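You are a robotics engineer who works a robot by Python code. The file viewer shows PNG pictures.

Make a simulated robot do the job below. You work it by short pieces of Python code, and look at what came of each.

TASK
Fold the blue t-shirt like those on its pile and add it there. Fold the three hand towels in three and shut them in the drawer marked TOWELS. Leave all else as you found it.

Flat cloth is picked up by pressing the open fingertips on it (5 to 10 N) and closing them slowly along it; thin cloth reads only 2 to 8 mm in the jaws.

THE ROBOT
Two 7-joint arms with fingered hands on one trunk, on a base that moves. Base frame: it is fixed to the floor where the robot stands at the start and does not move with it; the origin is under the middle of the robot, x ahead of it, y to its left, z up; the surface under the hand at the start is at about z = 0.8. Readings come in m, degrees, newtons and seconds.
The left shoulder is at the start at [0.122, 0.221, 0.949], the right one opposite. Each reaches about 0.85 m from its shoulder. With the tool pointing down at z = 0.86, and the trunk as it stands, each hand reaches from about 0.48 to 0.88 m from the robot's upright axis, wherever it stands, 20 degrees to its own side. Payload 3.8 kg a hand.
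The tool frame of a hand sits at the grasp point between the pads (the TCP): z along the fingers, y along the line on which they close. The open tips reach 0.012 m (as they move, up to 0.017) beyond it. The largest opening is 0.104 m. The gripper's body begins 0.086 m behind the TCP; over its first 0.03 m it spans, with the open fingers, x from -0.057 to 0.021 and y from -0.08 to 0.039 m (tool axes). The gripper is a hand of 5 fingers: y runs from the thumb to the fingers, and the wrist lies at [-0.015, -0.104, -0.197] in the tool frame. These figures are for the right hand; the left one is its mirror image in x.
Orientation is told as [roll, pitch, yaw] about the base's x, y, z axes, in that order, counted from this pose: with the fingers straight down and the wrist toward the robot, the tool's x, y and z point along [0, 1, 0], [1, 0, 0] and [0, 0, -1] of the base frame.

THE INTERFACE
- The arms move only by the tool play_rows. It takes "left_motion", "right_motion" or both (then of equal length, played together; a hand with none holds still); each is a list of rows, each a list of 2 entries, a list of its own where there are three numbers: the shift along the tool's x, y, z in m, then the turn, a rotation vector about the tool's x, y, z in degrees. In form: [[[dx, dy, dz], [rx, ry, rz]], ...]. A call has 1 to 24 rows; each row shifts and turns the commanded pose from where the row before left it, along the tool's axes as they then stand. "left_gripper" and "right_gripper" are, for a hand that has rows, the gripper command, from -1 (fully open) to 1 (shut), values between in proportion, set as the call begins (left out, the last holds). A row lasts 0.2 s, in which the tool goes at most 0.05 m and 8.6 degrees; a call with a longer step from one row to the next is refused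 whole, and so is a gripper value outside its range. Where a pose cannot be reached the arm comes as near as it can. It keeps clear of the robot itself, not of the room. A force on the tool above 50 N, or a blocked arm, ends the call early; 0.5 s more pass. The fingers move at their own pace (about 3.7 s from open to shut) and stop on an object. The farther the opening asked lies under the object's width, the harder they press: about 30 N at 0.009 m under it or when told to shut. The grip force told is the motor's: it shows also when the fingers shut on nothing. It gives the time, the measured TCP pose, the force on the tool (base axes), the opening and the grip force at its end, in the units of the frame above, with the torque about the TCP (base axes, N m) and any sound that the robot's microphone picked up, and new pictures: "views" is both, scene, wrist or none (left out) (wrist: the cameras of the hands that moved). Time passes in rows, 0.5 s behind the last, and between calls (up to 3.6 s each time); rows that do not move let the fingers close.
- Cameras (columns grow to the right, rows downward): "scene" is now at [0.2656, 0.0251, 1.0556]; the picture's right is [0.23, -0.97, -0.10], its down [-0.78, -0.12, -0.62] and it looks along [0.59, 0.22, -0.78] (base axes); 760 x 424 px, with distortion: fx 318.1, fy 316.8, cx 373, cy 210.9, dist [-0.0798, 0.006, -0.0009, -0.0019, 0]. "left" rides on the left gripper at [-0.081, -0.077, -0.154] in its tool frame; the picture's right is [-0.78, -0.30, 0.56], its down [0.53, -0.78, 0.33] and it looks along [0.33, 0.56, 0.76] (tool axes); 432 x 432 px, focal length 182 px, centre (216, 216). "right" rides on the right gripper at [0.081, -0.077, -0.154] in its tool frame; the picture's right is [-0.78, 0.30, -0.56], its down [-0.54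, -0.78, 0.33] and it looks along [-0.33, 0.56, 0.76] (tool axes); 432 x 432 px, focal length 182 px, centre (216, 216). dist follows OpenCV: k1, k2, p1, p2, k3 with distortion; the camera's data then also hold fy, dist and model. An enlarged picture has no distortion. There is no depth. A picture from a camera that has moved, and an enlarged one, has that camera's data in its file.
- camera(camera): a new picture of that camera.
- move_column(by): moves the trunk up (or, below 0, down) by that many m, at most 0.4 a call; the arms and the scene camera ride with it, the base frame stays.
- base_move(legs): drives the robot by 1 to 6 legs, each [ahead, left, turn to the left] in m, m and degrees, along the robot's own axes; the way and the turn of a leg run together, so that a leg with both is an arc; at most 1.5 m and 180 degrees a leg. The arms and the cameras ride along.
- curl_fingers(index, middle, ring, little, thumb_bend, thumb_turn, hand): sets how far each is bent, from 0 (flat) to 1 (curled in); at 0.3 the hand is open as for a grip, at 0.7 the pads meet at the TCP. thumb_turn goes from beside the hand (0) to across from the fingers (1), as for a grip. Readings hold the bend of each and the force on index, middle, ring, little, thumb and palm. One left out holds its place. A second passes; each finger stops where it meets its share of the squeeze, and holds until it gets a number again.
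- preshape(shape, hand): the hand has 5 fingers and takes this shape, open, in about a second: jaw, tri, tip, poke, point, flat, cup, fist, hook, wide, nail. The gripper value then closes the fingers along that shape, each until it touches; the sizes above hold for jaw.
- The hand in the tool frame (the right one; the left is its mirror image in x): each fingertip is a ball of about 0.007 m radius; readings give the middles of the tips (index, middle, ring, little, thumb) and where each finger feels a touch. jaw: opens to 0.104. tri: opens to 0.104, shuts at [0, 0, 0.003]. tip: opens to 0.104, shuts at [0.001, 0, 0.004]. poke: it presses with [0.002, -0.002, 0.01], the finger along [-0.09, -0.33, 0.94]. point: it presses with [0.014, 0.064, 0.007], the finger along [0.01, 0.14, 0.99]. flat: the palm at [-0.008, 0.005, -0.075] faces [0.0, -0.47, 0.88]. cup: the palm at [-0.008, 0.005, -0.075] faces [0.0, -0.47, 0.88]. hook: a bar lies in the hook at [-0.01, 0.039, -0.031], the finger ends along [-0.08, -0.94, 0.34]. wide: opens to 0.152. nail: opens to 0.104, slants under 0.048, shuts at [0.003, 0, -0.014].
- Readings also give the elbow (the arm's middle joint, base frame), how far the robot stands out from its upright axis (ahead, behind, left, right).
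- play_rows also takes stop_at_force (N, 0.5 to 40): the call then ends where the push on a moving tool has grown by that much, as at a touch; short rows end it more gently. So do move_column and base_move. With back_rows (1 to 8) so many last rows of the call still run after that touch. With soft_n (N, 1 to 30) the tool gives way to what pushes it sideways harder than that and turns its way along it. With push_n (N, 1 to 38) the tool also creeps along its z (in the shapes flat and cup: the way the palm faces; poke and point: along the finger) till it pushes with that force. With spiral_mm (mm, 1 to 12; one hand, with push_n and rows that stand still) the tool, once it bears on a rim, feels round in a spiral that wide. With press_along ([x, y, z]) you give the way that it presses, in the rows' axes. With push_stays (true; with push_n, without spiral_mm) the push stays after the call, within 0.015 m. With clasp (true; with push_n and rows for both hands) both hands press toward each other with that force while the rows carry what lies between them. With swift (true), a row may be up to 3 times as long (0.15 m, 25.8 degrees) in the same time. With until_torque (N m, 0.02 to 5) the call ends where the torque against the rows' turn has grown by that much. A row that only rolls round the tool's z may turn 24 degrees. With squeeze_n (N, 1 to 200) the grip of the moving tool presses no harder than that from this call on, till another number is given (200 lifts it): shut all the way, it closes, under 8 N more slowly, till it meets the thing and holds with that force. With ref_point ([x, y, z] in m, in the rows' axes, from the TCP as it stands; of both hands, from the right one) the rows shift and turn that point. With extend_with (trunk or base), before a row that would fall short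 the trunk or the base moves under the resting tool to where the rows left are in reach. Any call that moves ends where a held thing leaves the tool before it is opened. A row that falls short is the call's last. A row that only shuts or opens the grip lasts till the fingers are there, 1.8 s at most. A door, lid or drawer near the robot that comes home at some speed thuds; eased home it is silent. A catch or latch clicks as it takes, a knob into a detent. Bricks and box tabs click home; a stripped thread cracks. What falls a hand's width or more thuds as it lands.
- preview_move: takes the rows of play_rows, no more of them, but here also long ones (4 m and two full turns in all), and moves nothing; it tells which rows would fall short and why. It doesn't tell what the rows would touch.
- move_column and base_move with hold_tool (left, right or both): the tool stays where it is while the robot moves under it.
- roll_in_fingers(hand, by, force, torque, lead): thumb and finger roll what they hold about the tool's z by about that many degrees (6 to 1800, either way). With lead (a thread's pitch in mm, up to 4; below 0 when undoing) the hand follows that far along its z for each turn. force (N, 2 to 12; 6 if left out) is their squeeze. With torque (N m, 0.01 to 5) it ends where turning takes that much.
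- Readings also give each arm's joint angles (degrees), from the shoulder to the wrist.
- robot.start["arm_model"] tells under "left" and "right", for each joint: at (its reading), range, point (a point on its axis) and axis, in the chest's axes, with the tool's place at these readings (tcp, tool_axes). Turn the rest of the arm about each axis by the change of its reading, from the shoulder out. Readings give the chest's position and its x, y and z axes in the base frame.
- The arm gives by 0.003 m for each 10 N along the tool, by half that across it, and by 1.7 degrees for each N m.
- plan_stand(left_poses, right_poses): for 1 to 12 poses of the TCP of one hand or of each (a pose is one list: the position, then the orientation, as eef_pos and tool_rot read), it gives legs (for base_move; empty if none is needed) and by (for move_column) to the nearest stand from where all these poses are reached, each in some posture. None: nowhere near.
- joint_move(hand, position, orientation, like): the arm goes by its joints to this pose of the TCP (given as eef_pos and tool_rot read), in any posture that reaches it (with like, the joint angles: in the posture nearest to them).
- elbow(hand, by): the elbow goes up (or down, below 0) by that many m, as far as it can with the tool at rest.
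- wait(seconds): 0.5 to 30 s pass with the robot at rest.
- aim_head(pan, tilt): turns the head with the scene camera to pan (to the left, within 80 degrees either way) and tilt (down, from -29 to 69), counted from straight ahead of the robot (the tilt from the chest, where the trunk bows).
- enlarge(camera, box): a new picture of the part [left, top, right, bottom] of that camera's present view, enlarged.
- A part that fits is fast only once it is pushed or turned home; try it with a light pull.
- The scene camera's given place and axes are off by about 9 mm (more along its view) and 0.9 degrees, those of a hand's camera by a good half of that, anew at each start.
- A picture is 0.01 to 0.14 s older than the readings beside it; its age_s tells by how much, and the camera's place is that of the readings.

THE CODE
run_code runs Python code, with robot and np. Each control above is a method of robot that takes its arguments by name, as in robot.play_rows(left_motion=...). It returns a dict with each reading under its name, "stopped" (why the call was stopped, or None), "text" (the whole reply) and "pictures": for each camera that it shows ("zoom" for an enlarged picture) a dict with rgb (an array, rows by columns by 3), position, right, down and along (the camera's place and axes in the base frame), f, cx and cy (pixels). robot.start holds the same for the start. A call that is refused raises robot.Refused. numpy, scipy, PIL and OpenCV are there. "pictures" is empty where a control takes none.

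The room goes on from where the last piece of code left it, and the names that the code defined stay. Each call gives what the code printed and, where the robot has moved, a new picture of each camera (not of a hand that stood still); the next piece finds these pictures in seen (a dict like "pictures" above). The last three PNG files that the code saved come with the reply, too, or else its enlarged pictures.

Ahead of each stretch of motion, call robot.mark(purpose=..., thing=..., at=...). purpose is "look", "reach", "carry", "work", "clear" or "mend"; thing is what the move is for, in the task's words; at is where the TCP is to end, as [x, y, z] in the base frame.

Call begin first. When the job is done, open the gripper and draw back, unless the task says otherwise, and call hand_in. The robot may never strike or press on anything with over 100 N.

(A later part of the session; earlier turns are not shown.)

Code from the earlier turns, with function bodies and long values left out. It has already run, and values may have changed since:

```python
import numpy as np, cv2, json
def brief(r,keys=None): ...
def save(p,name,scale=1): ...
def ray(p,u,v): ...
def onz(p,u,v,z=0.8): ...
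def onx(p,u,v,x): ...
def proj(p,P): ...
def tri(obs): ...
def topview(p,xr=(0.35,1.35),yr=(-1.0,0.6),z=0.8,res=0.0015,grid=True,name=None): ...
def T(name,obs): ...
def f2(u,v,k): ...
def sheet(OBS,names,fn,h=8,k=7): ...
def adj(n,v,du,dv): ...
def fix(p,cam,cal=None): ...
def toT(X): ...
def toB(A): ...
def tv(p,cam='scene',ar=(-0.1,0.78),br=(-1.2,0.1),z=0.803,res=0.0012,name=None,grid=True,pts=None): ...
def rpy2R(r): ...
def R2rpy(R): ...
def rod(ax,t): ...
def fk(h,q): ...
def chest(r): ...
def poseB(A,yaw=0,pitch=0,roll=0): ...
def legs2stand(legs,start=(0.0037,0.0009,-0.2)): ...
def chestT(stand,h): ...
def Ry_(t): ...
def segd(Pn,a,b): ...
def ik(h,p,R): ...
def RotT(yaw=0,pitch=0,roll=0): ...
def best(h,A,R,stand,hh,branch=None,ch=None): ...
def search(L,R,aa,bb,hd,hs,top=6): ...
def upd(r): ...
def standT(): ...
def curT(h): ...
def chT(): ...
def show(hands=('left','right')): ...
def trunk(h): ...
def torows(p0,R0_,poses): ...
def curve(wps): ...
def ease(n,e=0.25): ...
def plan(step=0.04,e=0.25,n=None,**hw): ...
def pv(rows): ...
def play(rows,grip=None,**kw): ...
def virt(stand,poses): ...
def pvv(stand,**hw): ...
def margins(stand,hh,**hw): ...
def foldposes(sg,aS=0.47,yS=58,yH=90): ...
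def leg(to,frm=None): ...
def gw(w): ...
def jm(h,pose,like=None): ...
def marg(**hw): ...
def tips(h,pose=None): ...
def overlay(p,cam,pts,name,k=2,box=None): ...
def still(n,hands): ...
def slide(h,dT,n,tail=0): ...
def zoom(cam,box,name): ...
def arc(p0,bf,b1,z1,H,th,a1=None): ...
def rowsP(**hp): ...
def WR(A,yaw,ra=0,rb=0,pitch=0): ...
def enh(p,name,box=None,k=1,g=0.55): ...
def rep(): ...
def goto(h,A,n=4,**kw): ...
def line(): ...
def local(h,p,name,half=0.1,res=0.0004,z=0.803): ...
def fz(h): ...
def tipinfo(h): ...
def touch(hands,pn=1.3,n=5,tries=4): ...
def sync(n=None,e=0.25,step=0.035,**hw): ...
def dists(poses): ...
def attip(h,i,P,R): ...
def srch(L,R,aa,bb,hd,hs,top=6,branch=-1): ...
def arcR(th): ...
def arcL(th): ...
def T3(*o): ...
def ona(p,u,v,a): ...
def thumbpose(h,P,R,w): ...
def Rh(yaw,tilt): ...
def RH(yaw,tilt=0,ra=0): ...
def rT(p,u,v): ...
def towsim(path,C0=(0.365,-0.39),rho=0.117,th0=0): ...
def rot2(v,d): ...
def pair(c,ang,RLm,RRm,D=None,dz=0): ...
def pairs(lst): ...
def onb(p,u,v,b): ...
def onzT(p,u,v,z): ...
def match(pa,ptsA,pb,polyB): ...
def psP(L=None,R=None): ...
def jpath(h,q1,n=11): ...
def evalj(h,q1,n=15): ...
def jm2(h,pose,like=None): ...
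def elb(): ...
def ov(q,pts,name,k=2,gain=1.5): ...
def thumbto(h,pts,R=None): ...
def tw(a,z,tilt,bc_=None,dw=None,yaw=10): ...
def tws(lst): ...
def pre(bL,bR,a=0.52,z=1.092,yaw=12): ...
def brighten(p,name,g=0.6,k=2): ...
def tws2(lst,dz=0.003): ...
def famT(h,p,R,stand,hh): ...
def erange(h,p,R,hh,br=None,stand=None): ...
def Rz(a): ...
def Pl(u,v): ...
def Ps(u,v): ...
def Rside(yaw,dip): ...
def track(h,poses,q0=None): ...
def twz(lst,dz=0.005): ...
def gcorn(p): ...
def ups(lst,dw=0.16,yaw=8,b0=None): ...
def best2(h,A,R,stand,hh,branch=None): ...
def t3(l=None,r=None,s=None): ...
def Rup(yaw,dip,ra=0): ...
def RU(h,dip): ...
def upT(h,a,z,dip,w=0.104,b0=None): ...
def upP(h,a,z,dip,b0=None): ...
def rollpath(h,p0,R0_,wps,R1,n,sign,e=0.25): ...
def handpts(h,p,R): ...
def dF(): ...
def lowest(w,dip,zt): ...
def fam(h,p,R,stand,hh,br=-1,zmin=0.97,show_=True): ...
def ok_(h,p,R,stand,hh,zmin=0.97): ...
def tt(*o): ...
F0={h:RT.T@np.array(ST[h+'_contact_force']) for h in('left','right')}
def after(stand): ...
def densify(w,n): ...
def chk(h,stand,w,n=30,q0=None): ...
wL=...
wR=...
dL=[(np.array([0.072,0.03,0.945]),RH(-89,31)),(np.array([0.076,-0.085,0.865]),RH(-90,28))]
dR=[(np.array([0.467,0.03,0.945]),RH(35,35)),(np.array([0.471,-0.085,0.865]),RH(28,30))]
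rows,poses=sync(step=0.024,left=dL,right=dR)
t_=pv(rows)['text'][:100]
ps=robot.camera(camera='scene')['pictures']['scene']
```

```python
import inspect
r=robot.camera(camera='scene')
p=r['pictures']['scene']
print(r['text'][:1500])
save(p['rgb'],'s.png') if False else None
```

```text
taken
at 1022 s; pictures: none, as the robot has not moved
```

```python
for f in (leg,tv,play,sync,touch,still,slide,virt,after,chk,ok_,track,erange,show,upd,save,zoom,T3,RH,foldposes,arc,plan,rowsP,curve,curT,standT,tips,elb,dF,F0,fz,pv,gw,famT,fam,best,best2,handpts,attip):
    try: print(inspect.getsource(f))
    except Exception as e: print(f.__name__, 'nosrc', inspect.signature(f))
save(p,'s.png',2)
tv(p,name='tv.png')
```

```text
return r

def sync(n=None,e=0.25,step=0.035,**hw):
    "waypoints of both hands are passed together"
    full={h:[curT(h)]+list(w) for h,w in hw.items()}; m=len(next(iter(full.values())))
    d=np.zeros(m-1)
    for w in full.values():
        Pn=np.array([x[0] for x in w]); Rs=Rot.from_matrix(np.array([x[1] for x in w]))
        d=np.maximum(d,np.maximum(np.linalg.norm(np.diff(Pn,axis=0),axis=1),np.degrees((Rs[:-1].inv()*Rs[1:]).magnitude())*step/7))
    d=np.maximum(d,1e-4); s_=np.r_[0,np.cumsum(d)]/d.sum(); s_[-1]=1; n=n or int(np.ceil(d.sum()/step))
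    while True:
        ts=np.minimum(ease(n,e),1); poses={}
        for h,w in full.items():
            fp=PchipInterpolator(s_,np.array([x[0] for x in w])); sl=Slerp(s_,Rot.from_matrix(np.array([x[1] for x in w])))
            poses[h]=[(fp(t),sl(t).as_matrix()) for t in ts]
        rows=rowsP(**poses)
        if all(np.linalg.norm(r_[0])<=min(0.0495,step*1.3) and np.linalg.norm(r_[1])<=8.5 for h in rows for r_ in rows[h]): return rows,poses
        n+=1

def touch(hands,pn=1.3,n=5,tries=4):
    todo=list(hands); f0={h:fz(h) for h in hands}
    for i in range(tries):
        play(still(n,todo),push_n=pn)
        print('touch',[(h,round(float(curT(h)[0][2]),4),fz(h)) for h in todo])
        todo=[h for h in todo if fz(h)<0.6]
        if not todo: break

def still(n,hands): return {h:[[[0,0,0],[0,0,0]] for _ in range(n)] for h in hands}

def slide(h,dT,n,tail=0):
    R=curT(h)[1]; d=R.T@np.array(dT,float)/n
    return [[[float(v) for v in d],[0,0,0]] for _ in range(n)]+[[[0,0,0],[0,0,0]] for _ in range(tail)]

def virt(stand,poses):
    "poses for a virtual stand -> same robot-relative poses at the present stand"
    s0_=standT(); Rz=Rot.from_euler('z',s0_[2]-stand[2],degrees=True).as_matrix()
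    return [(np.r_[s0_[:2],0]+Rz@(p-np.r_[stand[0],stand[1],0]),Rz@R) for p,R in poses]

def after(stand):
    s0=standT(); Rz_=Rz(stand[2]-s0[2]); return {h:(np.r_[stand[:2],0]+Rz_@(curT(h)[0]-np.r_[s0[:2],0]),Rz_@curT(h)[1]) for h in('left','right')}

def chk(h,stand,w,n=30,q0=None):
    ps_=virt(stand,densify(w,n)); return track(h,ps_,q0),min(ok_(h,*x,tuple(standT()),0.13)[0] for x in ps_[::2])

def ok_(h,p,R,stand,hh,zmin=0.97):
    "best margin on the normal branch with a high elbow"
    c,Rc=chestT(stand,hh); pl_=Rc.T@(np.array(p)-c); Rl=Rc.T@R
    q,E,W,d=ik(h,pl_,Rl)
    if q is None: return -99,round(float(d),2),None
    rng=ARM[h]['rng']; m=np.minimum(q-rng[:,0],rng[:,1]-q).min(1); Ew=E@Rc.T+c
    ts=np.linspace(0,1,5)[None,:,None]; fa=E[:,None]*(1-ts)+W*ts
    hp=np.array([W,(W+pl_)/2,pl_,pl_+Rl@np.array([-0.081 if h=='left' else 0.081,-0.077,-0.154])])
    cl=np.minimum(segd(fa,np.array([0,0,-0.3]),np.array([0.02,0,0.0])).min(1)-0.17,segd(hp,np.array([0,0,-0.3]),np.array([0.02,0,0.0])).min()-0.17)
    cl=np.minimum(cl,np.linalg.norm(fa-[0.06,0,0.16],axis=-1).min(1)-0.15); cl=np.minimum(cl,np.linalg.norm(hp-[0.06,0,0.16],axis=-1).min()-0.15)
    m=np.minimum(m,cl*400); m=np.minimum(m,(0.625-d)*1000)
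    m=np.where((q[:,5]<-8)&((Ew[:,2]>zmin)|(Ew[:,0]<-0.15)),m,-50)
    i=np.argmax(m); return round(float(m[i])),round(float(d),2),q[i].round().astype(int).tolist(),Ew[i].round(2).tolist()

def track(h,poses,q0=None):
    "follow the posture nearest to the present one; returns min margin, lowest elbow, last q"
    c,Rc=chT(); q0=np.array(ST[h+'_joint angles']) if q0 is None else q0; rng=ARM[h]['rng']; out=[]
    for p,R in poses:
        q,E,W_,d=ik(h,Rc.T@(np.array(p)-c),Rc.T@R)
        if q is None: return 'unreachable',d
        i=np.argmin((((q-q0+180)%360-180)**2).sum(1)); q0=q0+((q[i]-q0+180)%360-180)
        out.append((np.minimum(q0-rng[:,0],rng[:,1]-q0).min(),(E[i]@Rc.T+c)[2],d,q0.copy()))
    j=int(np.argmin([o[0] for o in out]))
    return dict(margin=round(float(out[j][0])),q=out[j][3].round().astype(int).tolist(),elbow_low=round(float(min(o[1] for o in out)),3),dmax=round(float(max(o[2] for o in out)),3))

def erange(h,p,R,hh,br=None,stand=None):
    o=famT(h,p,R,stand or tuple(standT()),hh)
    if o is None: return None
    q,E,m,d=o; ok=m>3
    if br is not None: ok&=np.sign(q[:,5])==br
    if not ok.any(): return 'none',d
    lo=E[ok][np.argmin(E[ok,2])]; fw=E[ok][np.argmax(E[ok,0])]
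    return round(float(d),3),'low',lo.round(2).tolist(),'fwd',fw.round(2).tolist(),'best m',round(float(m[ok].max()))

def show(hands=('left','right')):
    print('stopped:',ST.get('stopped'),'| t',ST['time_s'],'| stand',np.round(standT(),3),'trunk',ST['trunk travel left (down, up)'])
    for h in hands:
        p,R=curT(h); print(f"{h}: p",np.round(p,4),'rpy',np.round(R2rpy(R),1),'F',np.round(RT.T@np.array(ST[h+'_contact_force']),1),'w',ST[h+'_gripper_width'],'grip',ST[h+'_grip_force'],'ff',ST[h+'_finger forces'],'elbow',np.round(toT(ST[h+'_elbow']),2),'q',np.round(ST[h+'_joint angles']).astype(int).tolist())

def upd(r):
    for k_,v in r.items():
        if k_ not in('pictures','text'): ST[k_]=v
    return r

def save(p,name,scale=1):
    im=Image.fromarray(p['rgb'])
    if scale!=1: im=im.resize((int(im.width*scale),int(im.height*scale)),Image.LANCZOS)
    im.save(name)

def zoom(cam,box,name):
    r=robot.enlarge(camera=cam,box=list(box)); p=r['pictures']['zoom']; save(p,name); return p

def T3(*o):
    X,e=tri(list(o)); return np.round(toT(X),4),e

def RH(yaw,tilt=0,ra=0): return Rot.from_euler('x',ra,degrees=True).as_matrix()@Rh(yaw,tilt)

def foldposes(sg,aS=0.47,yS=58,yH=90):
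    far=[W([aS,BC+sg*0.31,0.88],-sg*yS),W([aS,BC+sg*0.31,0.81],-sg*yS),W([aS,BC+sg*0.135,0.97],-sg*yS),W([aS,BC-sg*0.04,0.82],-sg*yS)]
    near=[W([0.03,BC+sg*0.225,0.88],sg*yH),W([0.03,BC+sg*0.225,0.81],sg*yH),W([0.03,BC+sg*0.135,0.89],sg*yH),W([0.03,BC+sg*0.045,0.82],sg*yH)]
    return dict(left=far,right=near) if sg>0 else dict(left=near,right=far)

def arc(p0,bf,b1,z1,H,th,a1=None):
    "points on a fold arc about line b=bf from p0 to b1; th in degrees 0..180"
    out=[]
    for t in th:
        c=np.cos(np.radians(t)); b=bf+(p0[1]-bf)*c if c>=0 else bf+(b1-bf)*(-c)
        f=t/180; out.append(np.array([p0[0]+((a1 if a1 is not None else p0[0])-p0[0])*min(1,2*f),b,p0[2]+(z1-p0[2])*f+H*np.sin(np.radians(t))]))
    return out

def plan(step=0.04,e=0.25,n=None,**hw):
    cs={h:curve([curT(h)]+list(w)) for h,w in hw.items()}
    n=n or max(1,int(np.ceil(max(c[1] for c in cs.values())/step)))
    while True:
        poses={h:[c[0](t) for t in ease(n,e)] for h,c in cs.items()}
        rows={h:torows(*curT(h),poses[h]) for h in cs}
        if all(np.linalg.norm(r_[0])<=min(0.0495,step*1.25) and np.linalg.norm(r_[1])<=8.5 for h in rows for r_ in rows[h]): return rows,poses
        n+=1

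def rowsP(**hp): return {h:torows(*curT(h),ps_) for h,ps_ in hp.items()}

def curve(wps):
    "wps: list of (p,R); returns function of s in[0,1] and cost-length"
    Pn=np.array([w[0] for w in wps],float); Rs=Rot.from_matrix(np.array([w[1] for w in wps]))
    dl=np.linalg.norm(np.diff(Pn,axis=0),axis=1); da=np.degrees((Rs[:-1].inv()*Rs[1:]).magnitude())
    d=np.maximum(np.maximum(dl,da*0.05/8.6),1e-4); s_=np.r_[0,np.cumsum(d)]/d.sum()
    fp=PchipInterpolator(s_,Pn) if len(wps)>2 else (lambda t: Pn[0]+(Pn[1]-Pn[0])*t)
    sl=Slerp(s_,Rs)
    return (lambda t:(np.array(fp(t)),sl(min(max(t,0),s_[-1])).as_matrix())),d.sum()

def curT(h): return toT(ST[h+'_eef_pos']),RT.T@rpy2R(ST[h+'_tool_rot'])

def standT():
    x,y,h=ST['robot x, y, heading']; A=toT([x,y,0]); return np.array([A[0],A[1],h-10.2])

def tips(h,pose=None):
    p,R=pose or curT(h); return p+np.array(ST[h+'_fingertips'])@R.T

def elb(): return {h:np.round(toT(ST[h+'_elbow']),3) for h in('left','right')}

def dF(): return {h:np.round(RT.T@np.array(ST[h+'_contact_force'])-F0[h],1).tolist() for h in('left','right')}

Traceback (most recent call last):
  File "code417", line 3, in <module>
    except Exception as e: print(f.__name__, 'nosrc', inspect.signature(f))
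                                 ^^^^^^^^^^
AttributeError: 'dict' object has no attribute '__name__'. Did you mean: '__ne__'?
at 1022 s; pictures: none, as the robot has not moved
```

```python
save(p,'s.png',2)
tv(p,name='tv.png',br=(-1.2,0.2))
show()
```

```text
stopped: None | t 1022.2 | stand [-0.278 -0.269 15.7  ] trunk [-0.193, 0.263]
left: p [ 0.0793 -0.3778  0.8656] rpy [  0.  -28.  -89.6] F [ 4.9 -0.4 -0.3] w 0.0 grip 25.1 ff [0.1, 0.0, 0.0, 0.0, 0.0, 0.1] elbow [-0.03  0.11  1.05] q [88, 20, -98, 106, 119, -23, -49]
right: p [ 0.4729 -0.3757  0.8647] rpy [ -0.1 -30.1  28.3] F [-2.8  0.5  0.2] w 0.0 grip 25.1 ff [0.0, 0.0, 0.1, 0.0, 0.0, 0.0] elbow [ 0.04 -0.66  1.03] q [69, 61, -69, 86, 43, -18, 36]
at 1022 s; pictures: s.png, tv.png
```

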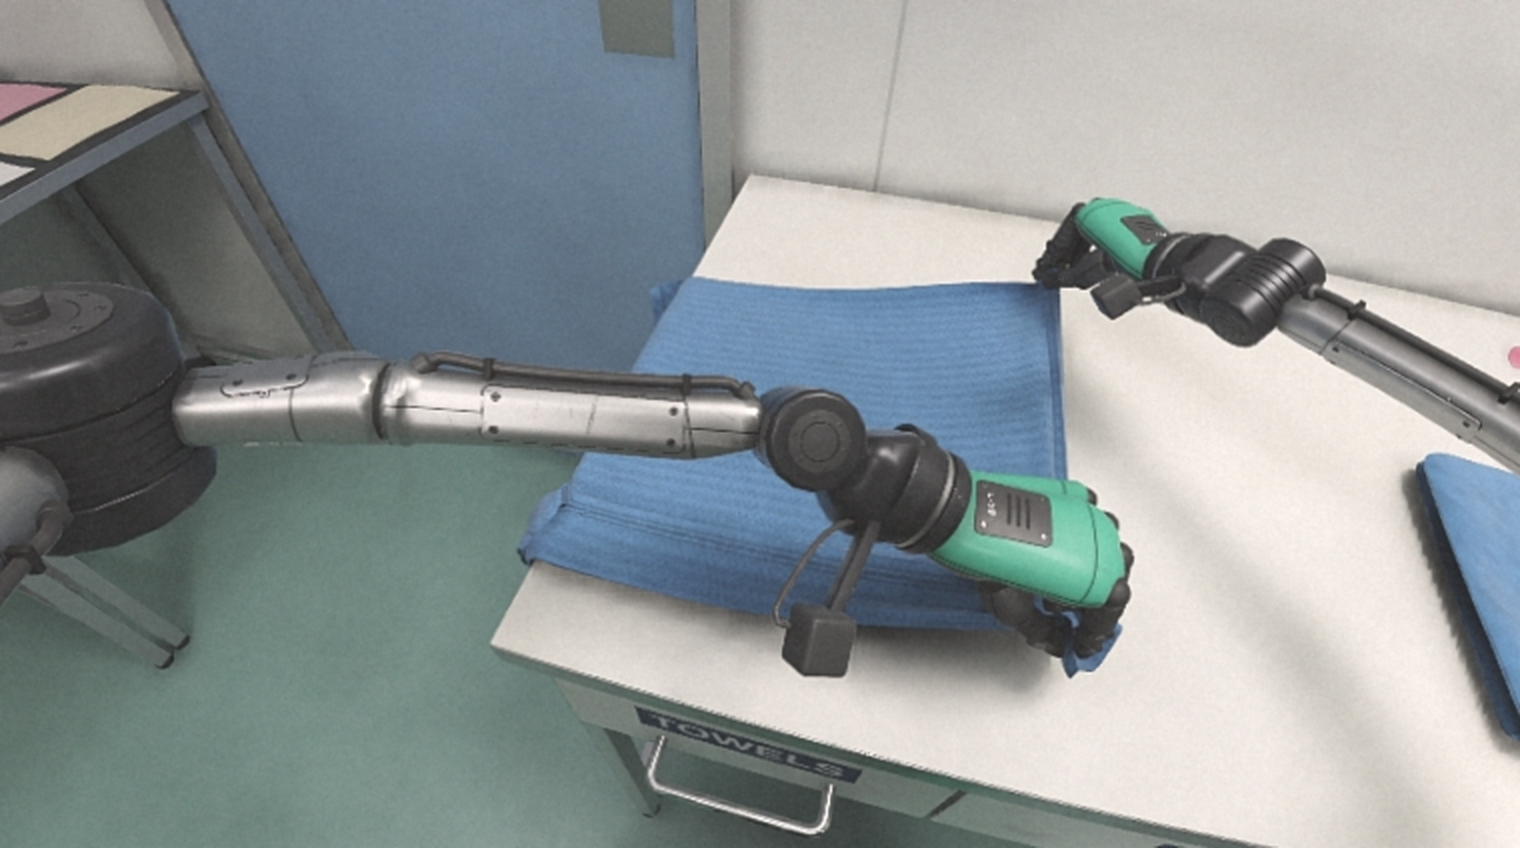

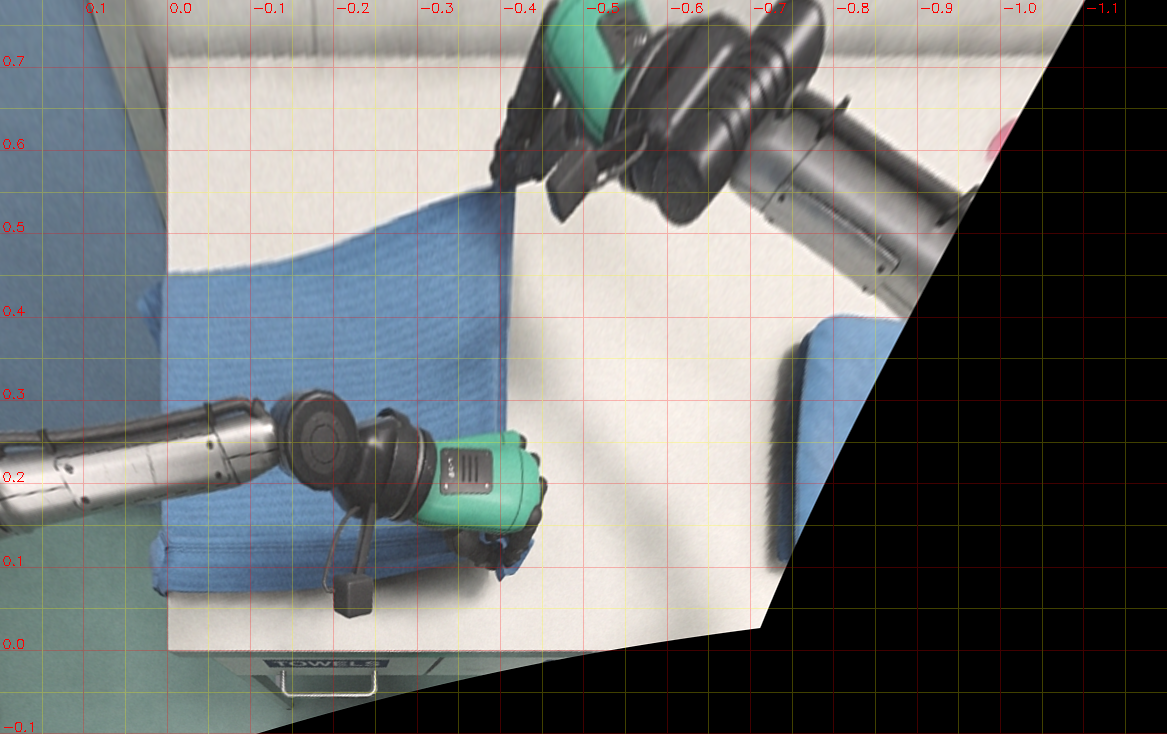

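```python
z1=zoom('scene',(240,120,420,230),'z1.png')
z2=zoom('scene',(240,220,420,330),'z2.png')
r=robot.camera(camera='right'); pr=r['pictures']['right']; save(pr,'r.png',2)
```

```text
at 1022 s; pictures: z1.png, z2.png, r.png
```

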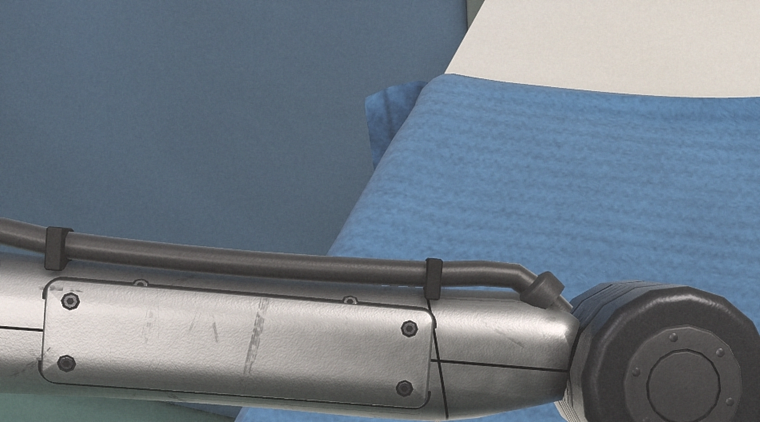

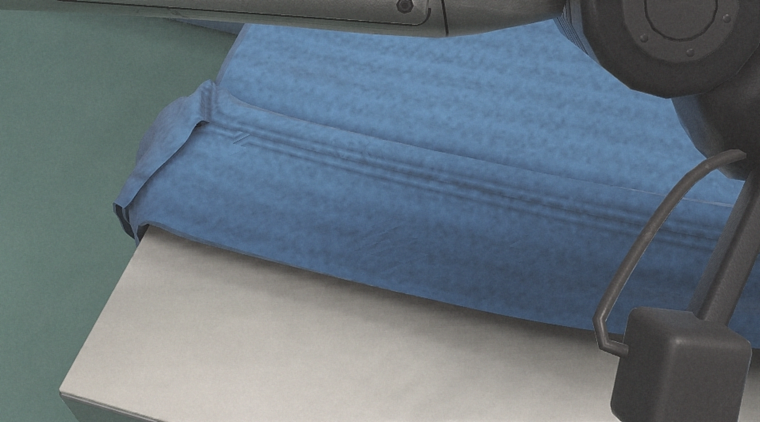

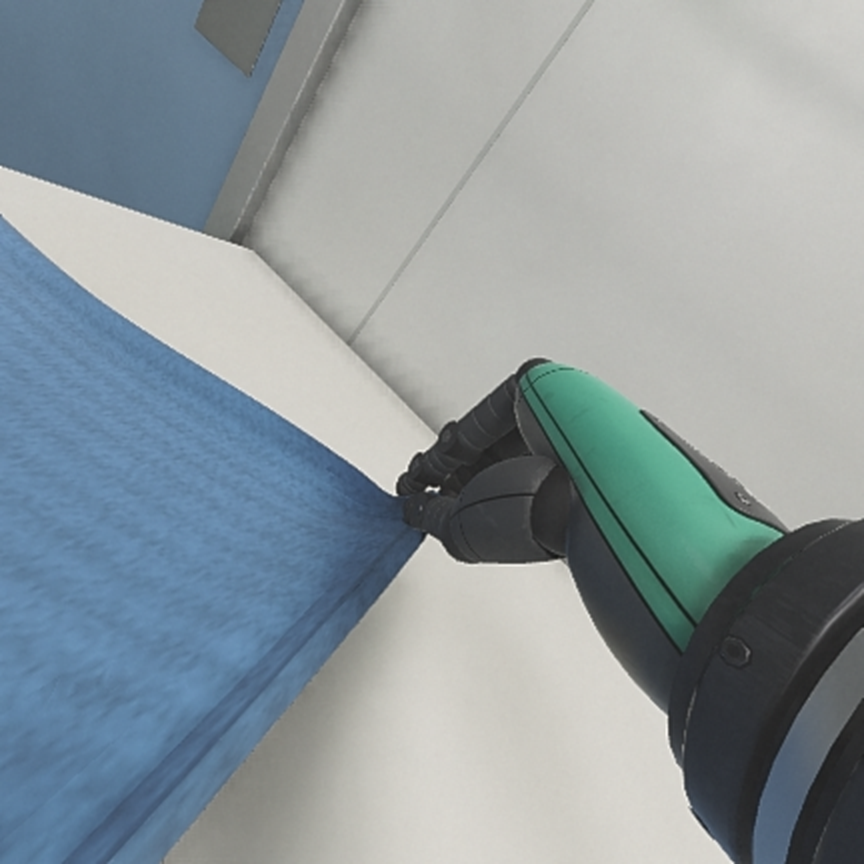

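```python
to=(-0.284,-0.545,15.5)
print(leg(to), {h:np.round(v[0],3) for h,v in after(to).items()})
robot.mark(purpose='mend',thing='blue t-shirt',at=[float(v) for v in toB(after(to)['right'][0])])
r=upd(robot.base_move(legs=[leg(to)],stop_at_force=15)); show()
p=r['pictures']['scene']; tv(p,name='tv.png',br=(-1.2,0.2))
```

```text
[-0.0805, -0.2644, -0.2] {'left': array([ 0.072, -0.655,  0.866]), 'right': array([ 0.466, -0.655,  0.865])}
stopped: None | t 1028.2 | stand [-0.284 -0.545 15.5  ] trunk [-0.193, 0.263]
left: p [ 0.0708 -0.6565  0.8656] rpy [ -0.  -28.  -89.9] F [ 4.9 -0.8 -0.4] w 0.0 grip 24.7 ff [0.1, 0.0, 0.0, 0.1, 0.0, 0.0] elbow [-0.04 -0.17  1.05] q [88, 20, -98, 106, 119, -23, -49]
right: p [ 0.4648 -0.6566  0.865 ] rpy [ -0.  -30.1  28. ] F [-2.9  0.1  0. ] w 0.0 grip 24.8 ff [0.0, 0.0, 0.0, 0.0, 0.1, 0.0] elbow [ 0.03 -0.94  1.03] q [69, 61, -69, 86, 43, -18, 36]
at 1028 s; pictures: scene, right, left, tv.png
```

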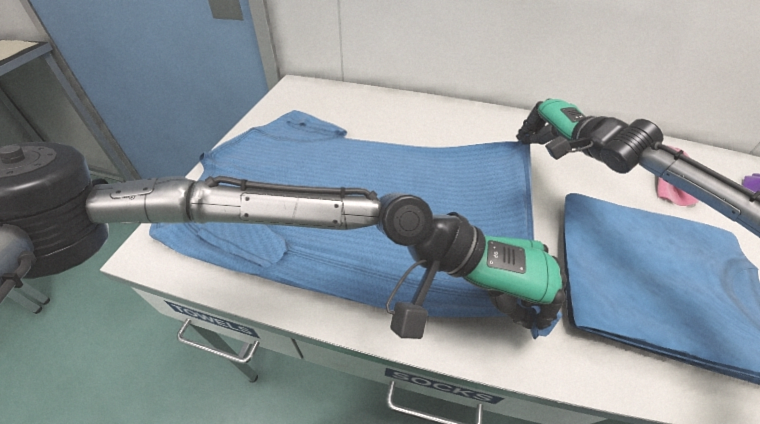

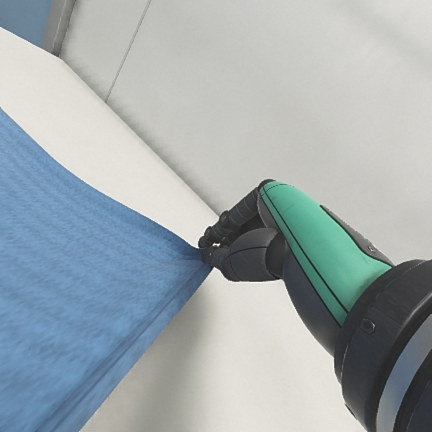

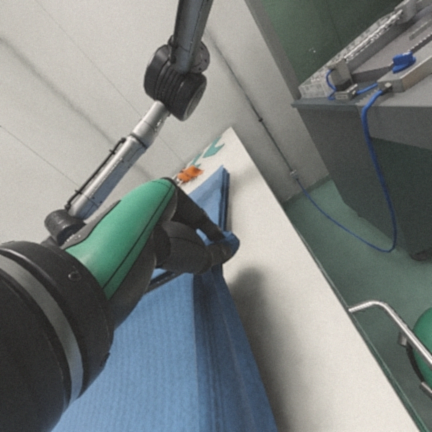

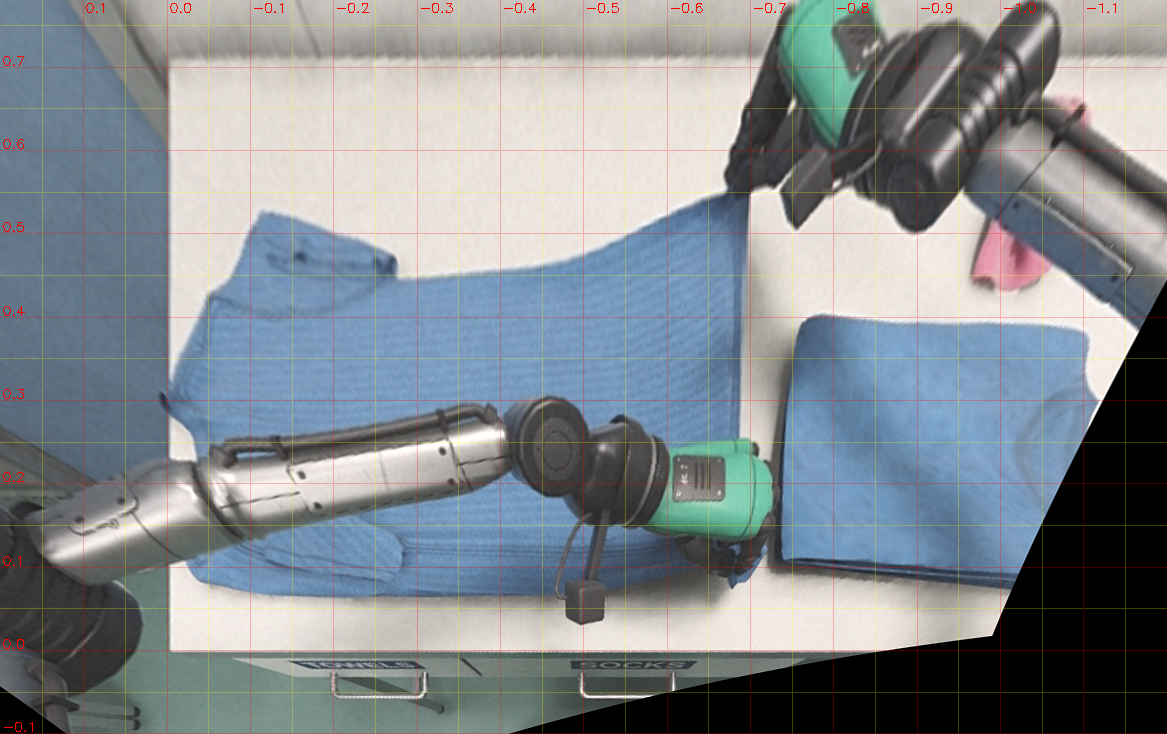

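```python
z1=zoom('scene',(195,90,365,185),'z1.png')
z2=zoom('scene',(140,195,310,290),'z2.png')
z3=zoom('scene',(290,235,570,350),'z3.png')
```

```text
at 1029 s; pictures: z1.png, z2.png, z3.png
```

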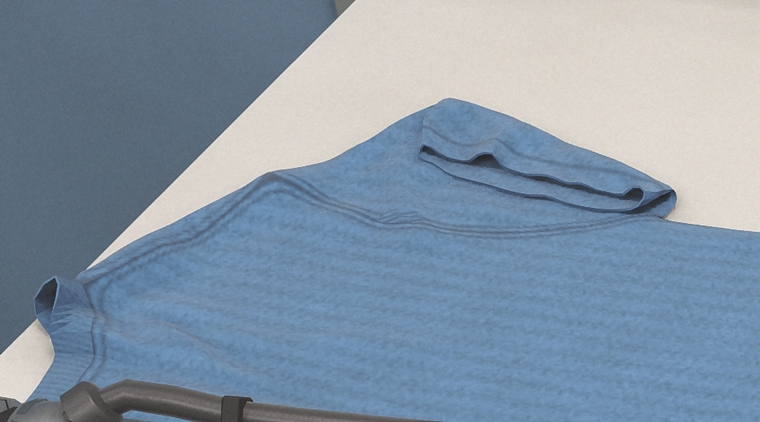

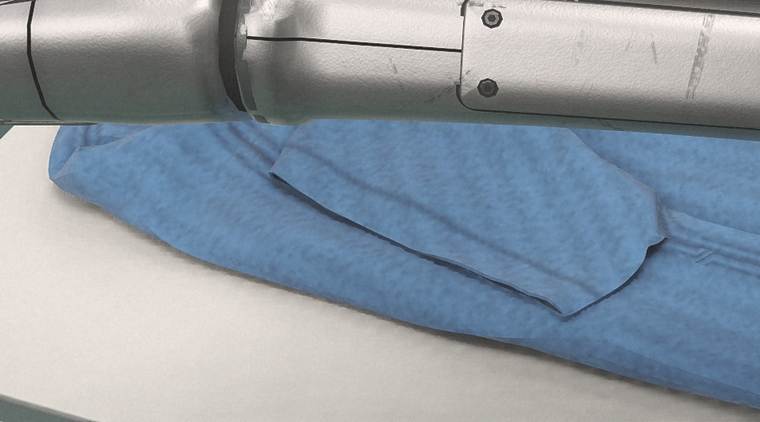

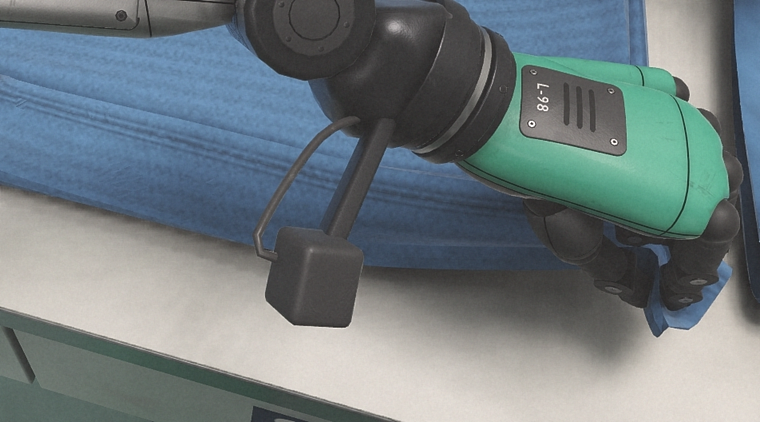

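```python
z1=zoom('left',(130,190,330,390),'z1.png')
z2=zoom('scene',(470,260,590,350),'z2.png')
z3=zoom('scene',(490,90,610,180),'z3.png')
print(np.round(tips('left'),3)); print(np.round(tips('right'),3))
```

```text
[[ 0.07  -0.664  0.864]
 [ 0.081 -0.628  0.916]
 [ 0.095 -0.623  0.92 ]
 [ 0.108 -0.617  0.924]
 [ 0.071 -0.652  0.858]]
[[ 0.467 -0.647  0.864]
 [ 0.472 -0.666  0.862]
 [ 0.478 -0.68   0.865]
 [ 0.481 -0.696  0.876]
 [ 0.464 -0.658  0.86 ]]
at 1029 s; pictures: z1.png, z2.png, z3.png
```

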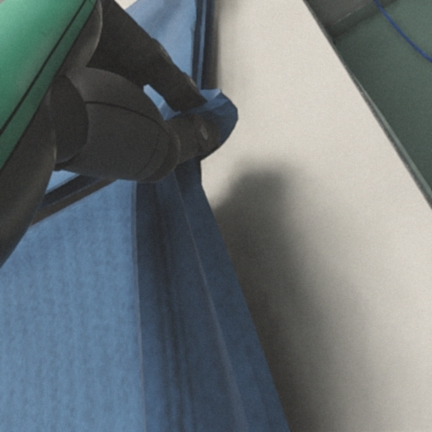

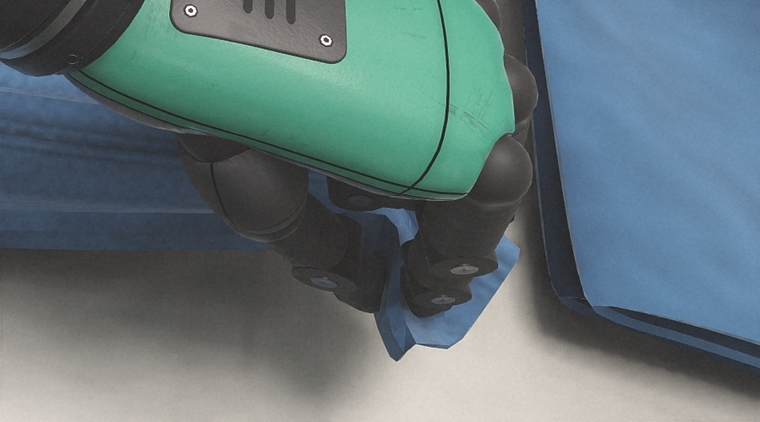

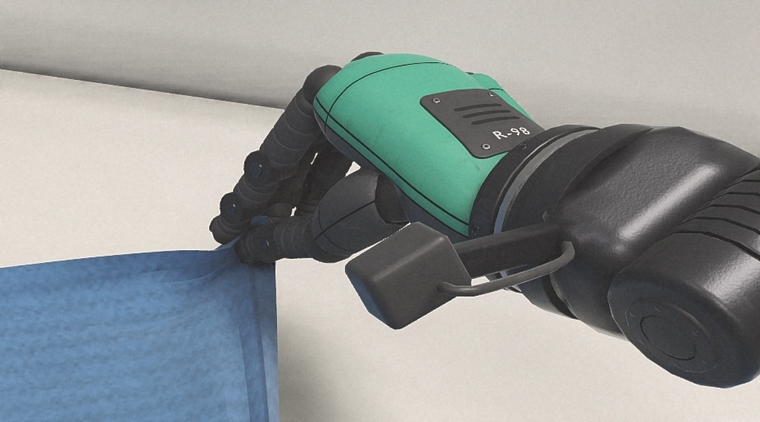

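```python
wl=[(np.array([0.072,-0.662,0.821]),RH(-90,2))]
wr=[(np.array([0.452,-0.662,0.826]),RH(28,22))]
rows,poses=sync(8,left=wl,right=wr)
for h in poses: print(h,track(h,poses[h]))
print(pv(rows)['text'][:400])
for st in [(-0.284,-0.545,15.5),(-0.27,-0.50,8),(-0.258,-0.45,0),(-0.258,-0.40,0),(-0.258,-0.5,0)]:
    print(st)
    for yaw in (0,20,-20):
        print('  L',yaw,ok_('left',[0.495,-0.15,0.812],RH(yaw,0),st,0.13),ok_('left',[0.23,-0.15,0.825],RH(yaw,0),st,0.13))
    print('  R',ok_('right',[0.452,-0.662,0.826],RH(28,22),st,0.13),ok_('right',[0.27,-0.662,0.826],RH(28,0),st,0.13))
```

```text
left {'margin': 24, 'q': [110, 1, -114, 98, 112, -28, -23], 'elbow_low': 1.058, 'dmax': 0.453}
right {'margin': 58, 'q': [67, 61, -67, 86, 45, -19, 33], 'elbow_low': 1.025, 'dmax': 0.5}
every row is in reach
left fingertips at the last pose, as now bent (base frame): [[0.58, -0.444, 0.816], [0.588, -0.431, 0.879], [0.604, -0.426, 0.886], [0.615, -0.422, 0.891], [0.579, -0.43, 0.817]]
right fingertips at the last pose, as now bent (base frame): [[0.955, -0.359, 0.824], [0.964, -0.377, 0.824], [0.972, -0.391, 0.826], [0.979, -0.405, 0.838], [0.953, -0.372, 0.822]]
(-0.284, -0.545, 15.5)
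  L 0 (-99, 0.71, None) (48, 0.46, [53, 49, -41, 96, 52, -66, 17], [-0.19, -0.07, 0.97])
  L 20 (-99, 0.7, None) (45, 0.45, [65, 53, -59, 99, 43, -69, 49], [-0.18, -0.06, 1.01])
  L -20 (-99, 0.73, None) (55, 0.48, [63, 54, -52, 89, 74, -59, -10], [-0.19, -0.06, 1.0])
  R (59, 0.5, [78, 62, -82, 85, 52, -21, 33], [0.04, -0.94, 1.05]) (24, 0.36, [107, 76, -112, 120, 58, -46, 45], [-0.0, -0.98, 1.11])
(-0.27, -0.5, 8)
  L 0 (-99, 0.66, None) (33, 0.4, [27, 37, -8, 111, 36, -81, 11], [-0.17, -0.09, 0.89])
  L 20 (-99, 0.65, None) (31, 0.39, [34, 48, -24, 113, 30, -83, 44], [-0.17, -0.05, 0.93])
  L -20 (-99, 0.68, None) (39, 0.43, [31, 45, -11, 105, 56, -75, -8], [-0.17, -0.06, 0.92])
  R (63, 0.51, [76, 55, -78, 81, 65, -21, 14], [0.02, -0.91, 1.03]) (27, 0.38, [114, 71, -120, 117, 63, -41, 39], [-0.02, -0.96, 1.12])
(-0.258, -0.45, 0)
  L 0 (19, 0.61, [71, 8, 3, 38, 7, -62, -10], [0.07, -0.18, 0.99]) (21, 0.35, [15, 23, 8, 123, 24, -91, 6], [-0.15, -0.11, 0.84])
  L 20 (22, 0.6, [70, 5, 2, 40, -9, -64, 16], [0.06, -0.2, 0.98]) (20, 0.34, [26, 61, -22, 124, 32, -83, 60], [-0.13, 0.02, 0.97])
  L -20 (-99, 0.62, None) (26, 0.37, [15, 32, 9, 118, 44, -86, -9], [-0.15, -0.07, 0.87])
  R (70, 0.53, [76, 47, -74, 73, 82, -23, -8], [0.0, -0.87, 1.02]) (32, 0.4, [110, 66, -115, 112, 71, -39, 27], [-0.06, -0.93, 1.12])
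(-0.258, -0.4, 0)
  L 0 (25, 0.6, [69, 4, 2, 42, 3, -63, -4], [0.06, -0.16, 0.98]) (19, 0.34, [32, 64, -30, 125, 40, -72, 47], [-0.12, 0.08, 0.98])
  L 20 (25, 0.6, [69, 2, -3, 42, -9, -66, 22], [0.06, -0.17, 0.98]) (18, 0.34, [41, 60, -41, 126, 31, -87, 69], [-0.1, 0.07, 0.98])
  L -20 (10, 0.62, [76, 7, 2, 29, 19, -62, -31], [0.08, -0.14, 1.01]) (23, 0.36, [25, 62, -20, 121, 54, -65, 19], [-0.14, 0.07, 0.97])
  R (67, 0.54, [71, 49, -67, 69, 94, -27, -24], [-0.01, -0.83, 1.02]) (35, 0.41, [105, 73, -108, 109, 78, -39, 14], [-0.09, -0.89, 1.11])
(-0.258, -0.5, 0)
  L 0 (9, 0.62, [76, 13, 3, 28, 12, -58, -15], [0.07, -0.21, 1.02]) (25, 0.37, [14, 26, 15, 119, 29, -89, 1], [-0.15, -0.15, 0.85])
  L 20 (16, 0.61, [72, 10, 3, 35, -5, -61, 12], [0.07, -0.23, 1.0]) (22, 0.35, [15, 24, 10, 122, 13, -93, 21], [-0.15, -0.16, 0.85])
  L -20 (-99, 0.64, None) (31, 0.39, [13, 38, 13, 113, 51, -83, -13], [-0.16, -0.09, 0.88])
  R (66, 0.53, [76, 43, -76, 75, 67, -24, 8], [0.02, -0.9, 1.02]) (31, 0.39, [106, 60, -110, 113, 64, -42, 37], [-0.03, -0.96, 1.11])
at 1029 s; pictures: scene
```

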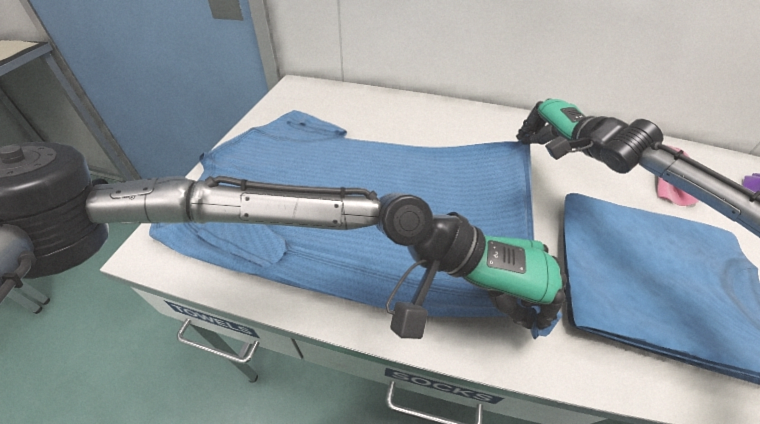

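```python
robot.mark(purpose='mend',thing='blue t-shirt',at=[float(v) for v in toB(wl[0][0])])
r=play(rows,views='both'); show()
p=r['pictures']['scene']; tv(p,name='tv.png',br=(-0.9,0.1),ar=(-0.05,0.6),res=0.001)
z2=zoom('scene',(420,240,600,360),'z2.png')
```

```text
stopped: None | t 1030.8 | stand [-0.284 -0.545 15.5  ] trunk [-0.193, 0.263]
left: p [ 0.0723 -0.6614  0.8217] rpy [  0.1  -2.3 -89.9] F [ 1.2 -0.4  2.2] w 0.0 grip 25.5 ff [0.0, 0.0, 0.1, 0.0, 0.1, 0.0] elbow [-0.   -0.26  1.14] q [109, 1, -113, 98, 111, -28, -22]
right: p [ 0.4519 -0.6611  0.8262] rpy [  0.2 -22.   28. ] F [-1.5  0.6  0.3] w 0.0 grip 25.0 ff [0.0, 0.0, 0.0, 0.0, 0.0, 0.0] elbow [ 0.04 -0.93  1.04] q [72, 60, -74, 84, 53, -23, 28]
at 1031 s; pictures: scene, right, left, tv.png, z2.png
```

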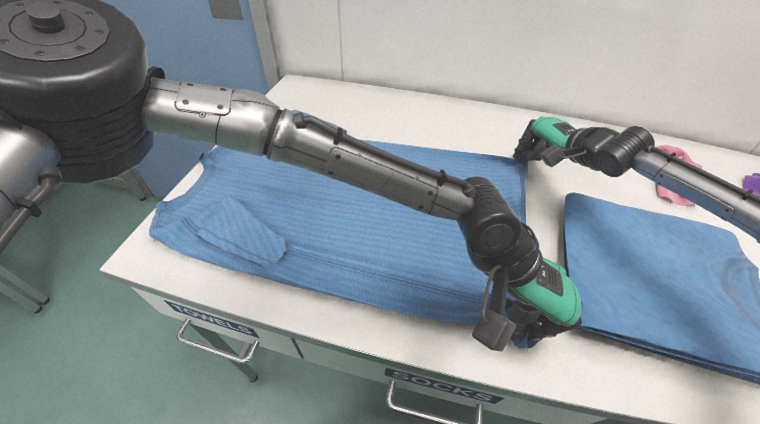

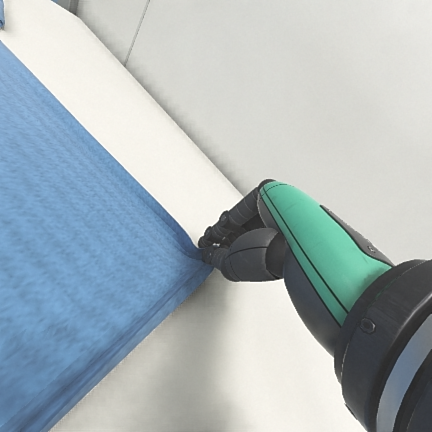

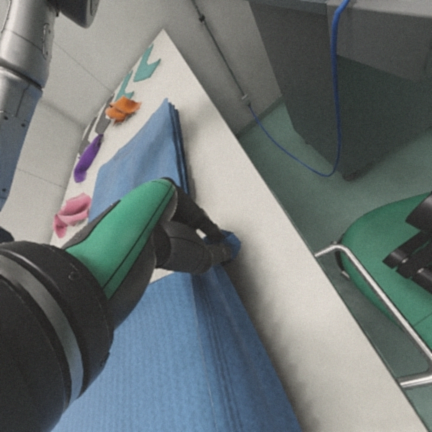

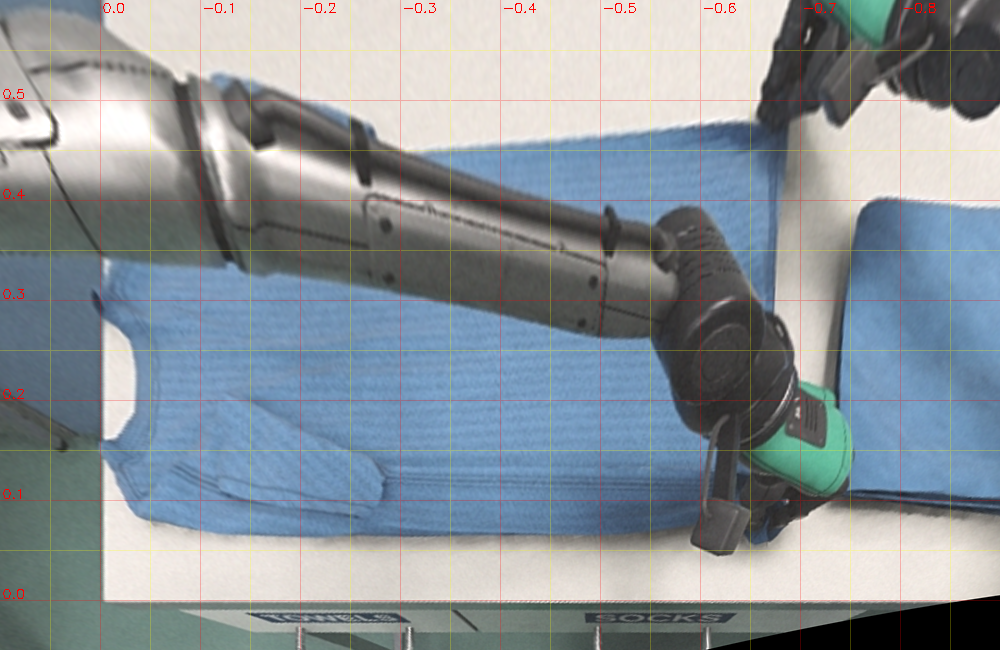

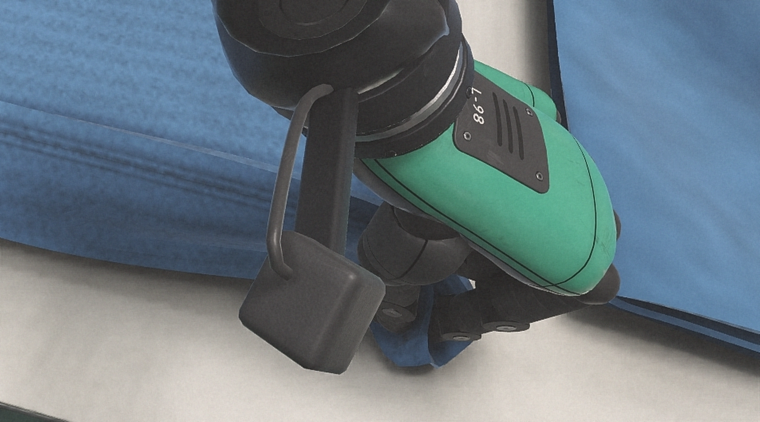

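```python
robot.mark(purpose='clear',thing='blue t-shirt',at=[float(v) for v in toB([0.08,-0.662,0.835])])
rows={'left':slide('left',[0.008,0,0.002],2)+slide('left',[0,0,0.011],6,tail=1)}
r=play(rows,grip={'left':gw(0.04)},views='both'); show()
z2=zoom('scene',(420,240,600,360),'z2.png')
z1=zoom('left',(130,160,330,360),'z1.png')
```

```text
stopped: None | t 1032.7 | stand [-0.284 -0.545 15.5  ] trunk [-0.193, 0.263]
left: p [ 0.0803 -0.6617  0.8343] rpy [  0.   -2.3 -89.9] F [ 0.5 -0.5  0.3] w 0.0425 grip 0.0 ff [0.1, 0.0, 0.1, 0.0, 0.0, 0.0] elbow [-0.   -0.26  1.14] q [109, 2, -111, 97, 112, -31, -24]
right: p [ 0.4521 -0.6611  0.8264] rpy [  0.2 -22.   28. ] F [-0.8  0.3  0.3] w 0.0 grip 25.5 ff [0.0, 0.0, 0.0, 0.0, 0.0, 0.0] elbow [ 0.04 -0.93  1.04] q [72, 60, -74, 84, 53, -22, 28]
at 1033 s; pictures: scene, left, z2.png, z1.png
```

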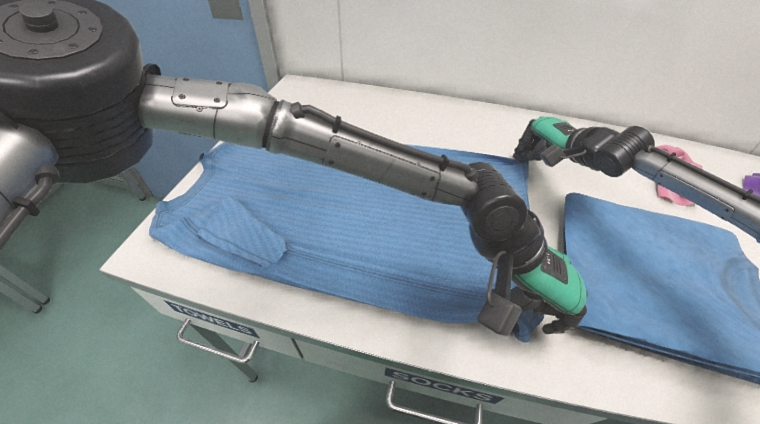

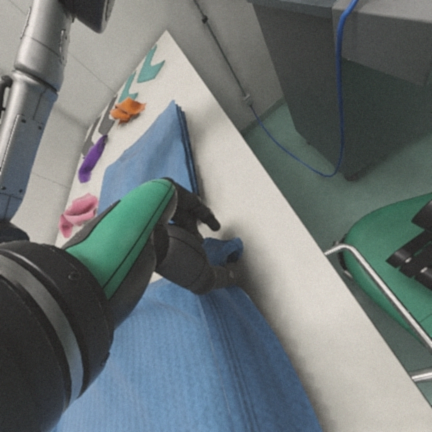

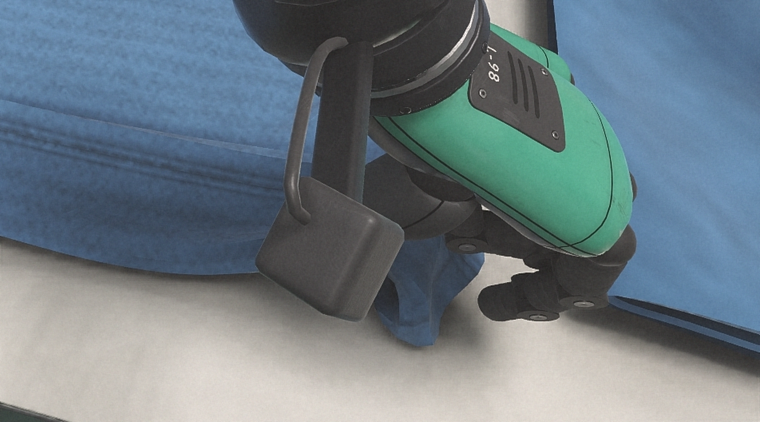

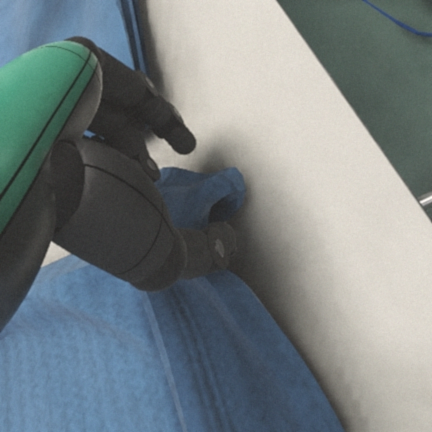

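```python
w=[(np.array([0.082,-0.66,0.875]),RH(-90,2)),(np.array([0.14,-0.56,0.93]),RH(-70,2))]
rows,poses=sync(left=w)
print(track('left',poses['left']),len(rows['left']))
robot.mark(purpose='clear',thing='blue t-shirt',at=[float(v) for v in toB(w[-1][0])])
r=play(rows,views='both'); show()
p=r['pictures']['scene']; pl=r['pictures']['left']
z2=zoom('scene',(450,270,590,360),'z2.png')
z1=zoom('left',(130,100,380,350),'z1.png')
```

```text
{'margin': 26, 'q': [110, 3, -108, 98, 112, -34, -23], 'elbow_low': 1.149, 'dmax': 0.454} 6
stopped: None | t 1034.4 | stand [-0.284 -0.545 15.5  ] trunk [-0.193, 0.263]
left: p [ 0.1389 -0.5599  0.9302] rpy [  0.1  -2.  -69.9] F [ 0.4 -0.9  0.5] w 0.0425 grip 0.1 ff [0.0, 0.1, 0.0, 0.0, 0.0, 0.0] elbow [-0.05 -0.18  1.21] q [124, 19, -111, 105, 115, -34, -10]
right: p [ 0.4522 -0.6612  0.8265] rpy [  0.2 -22.1  28. ] F [-0.7  0.4  0.1] w 0.0 grip 25.1 ff [0.0, 0.0, 0.0, 0.0, 0.0, 0.1] elbow [ 0.04 -0.93  1.04] q [72, 60, -74, 84, 53, -23, 28]
at 1034 s; pictures: scene, left, z2.png, z1.png
```

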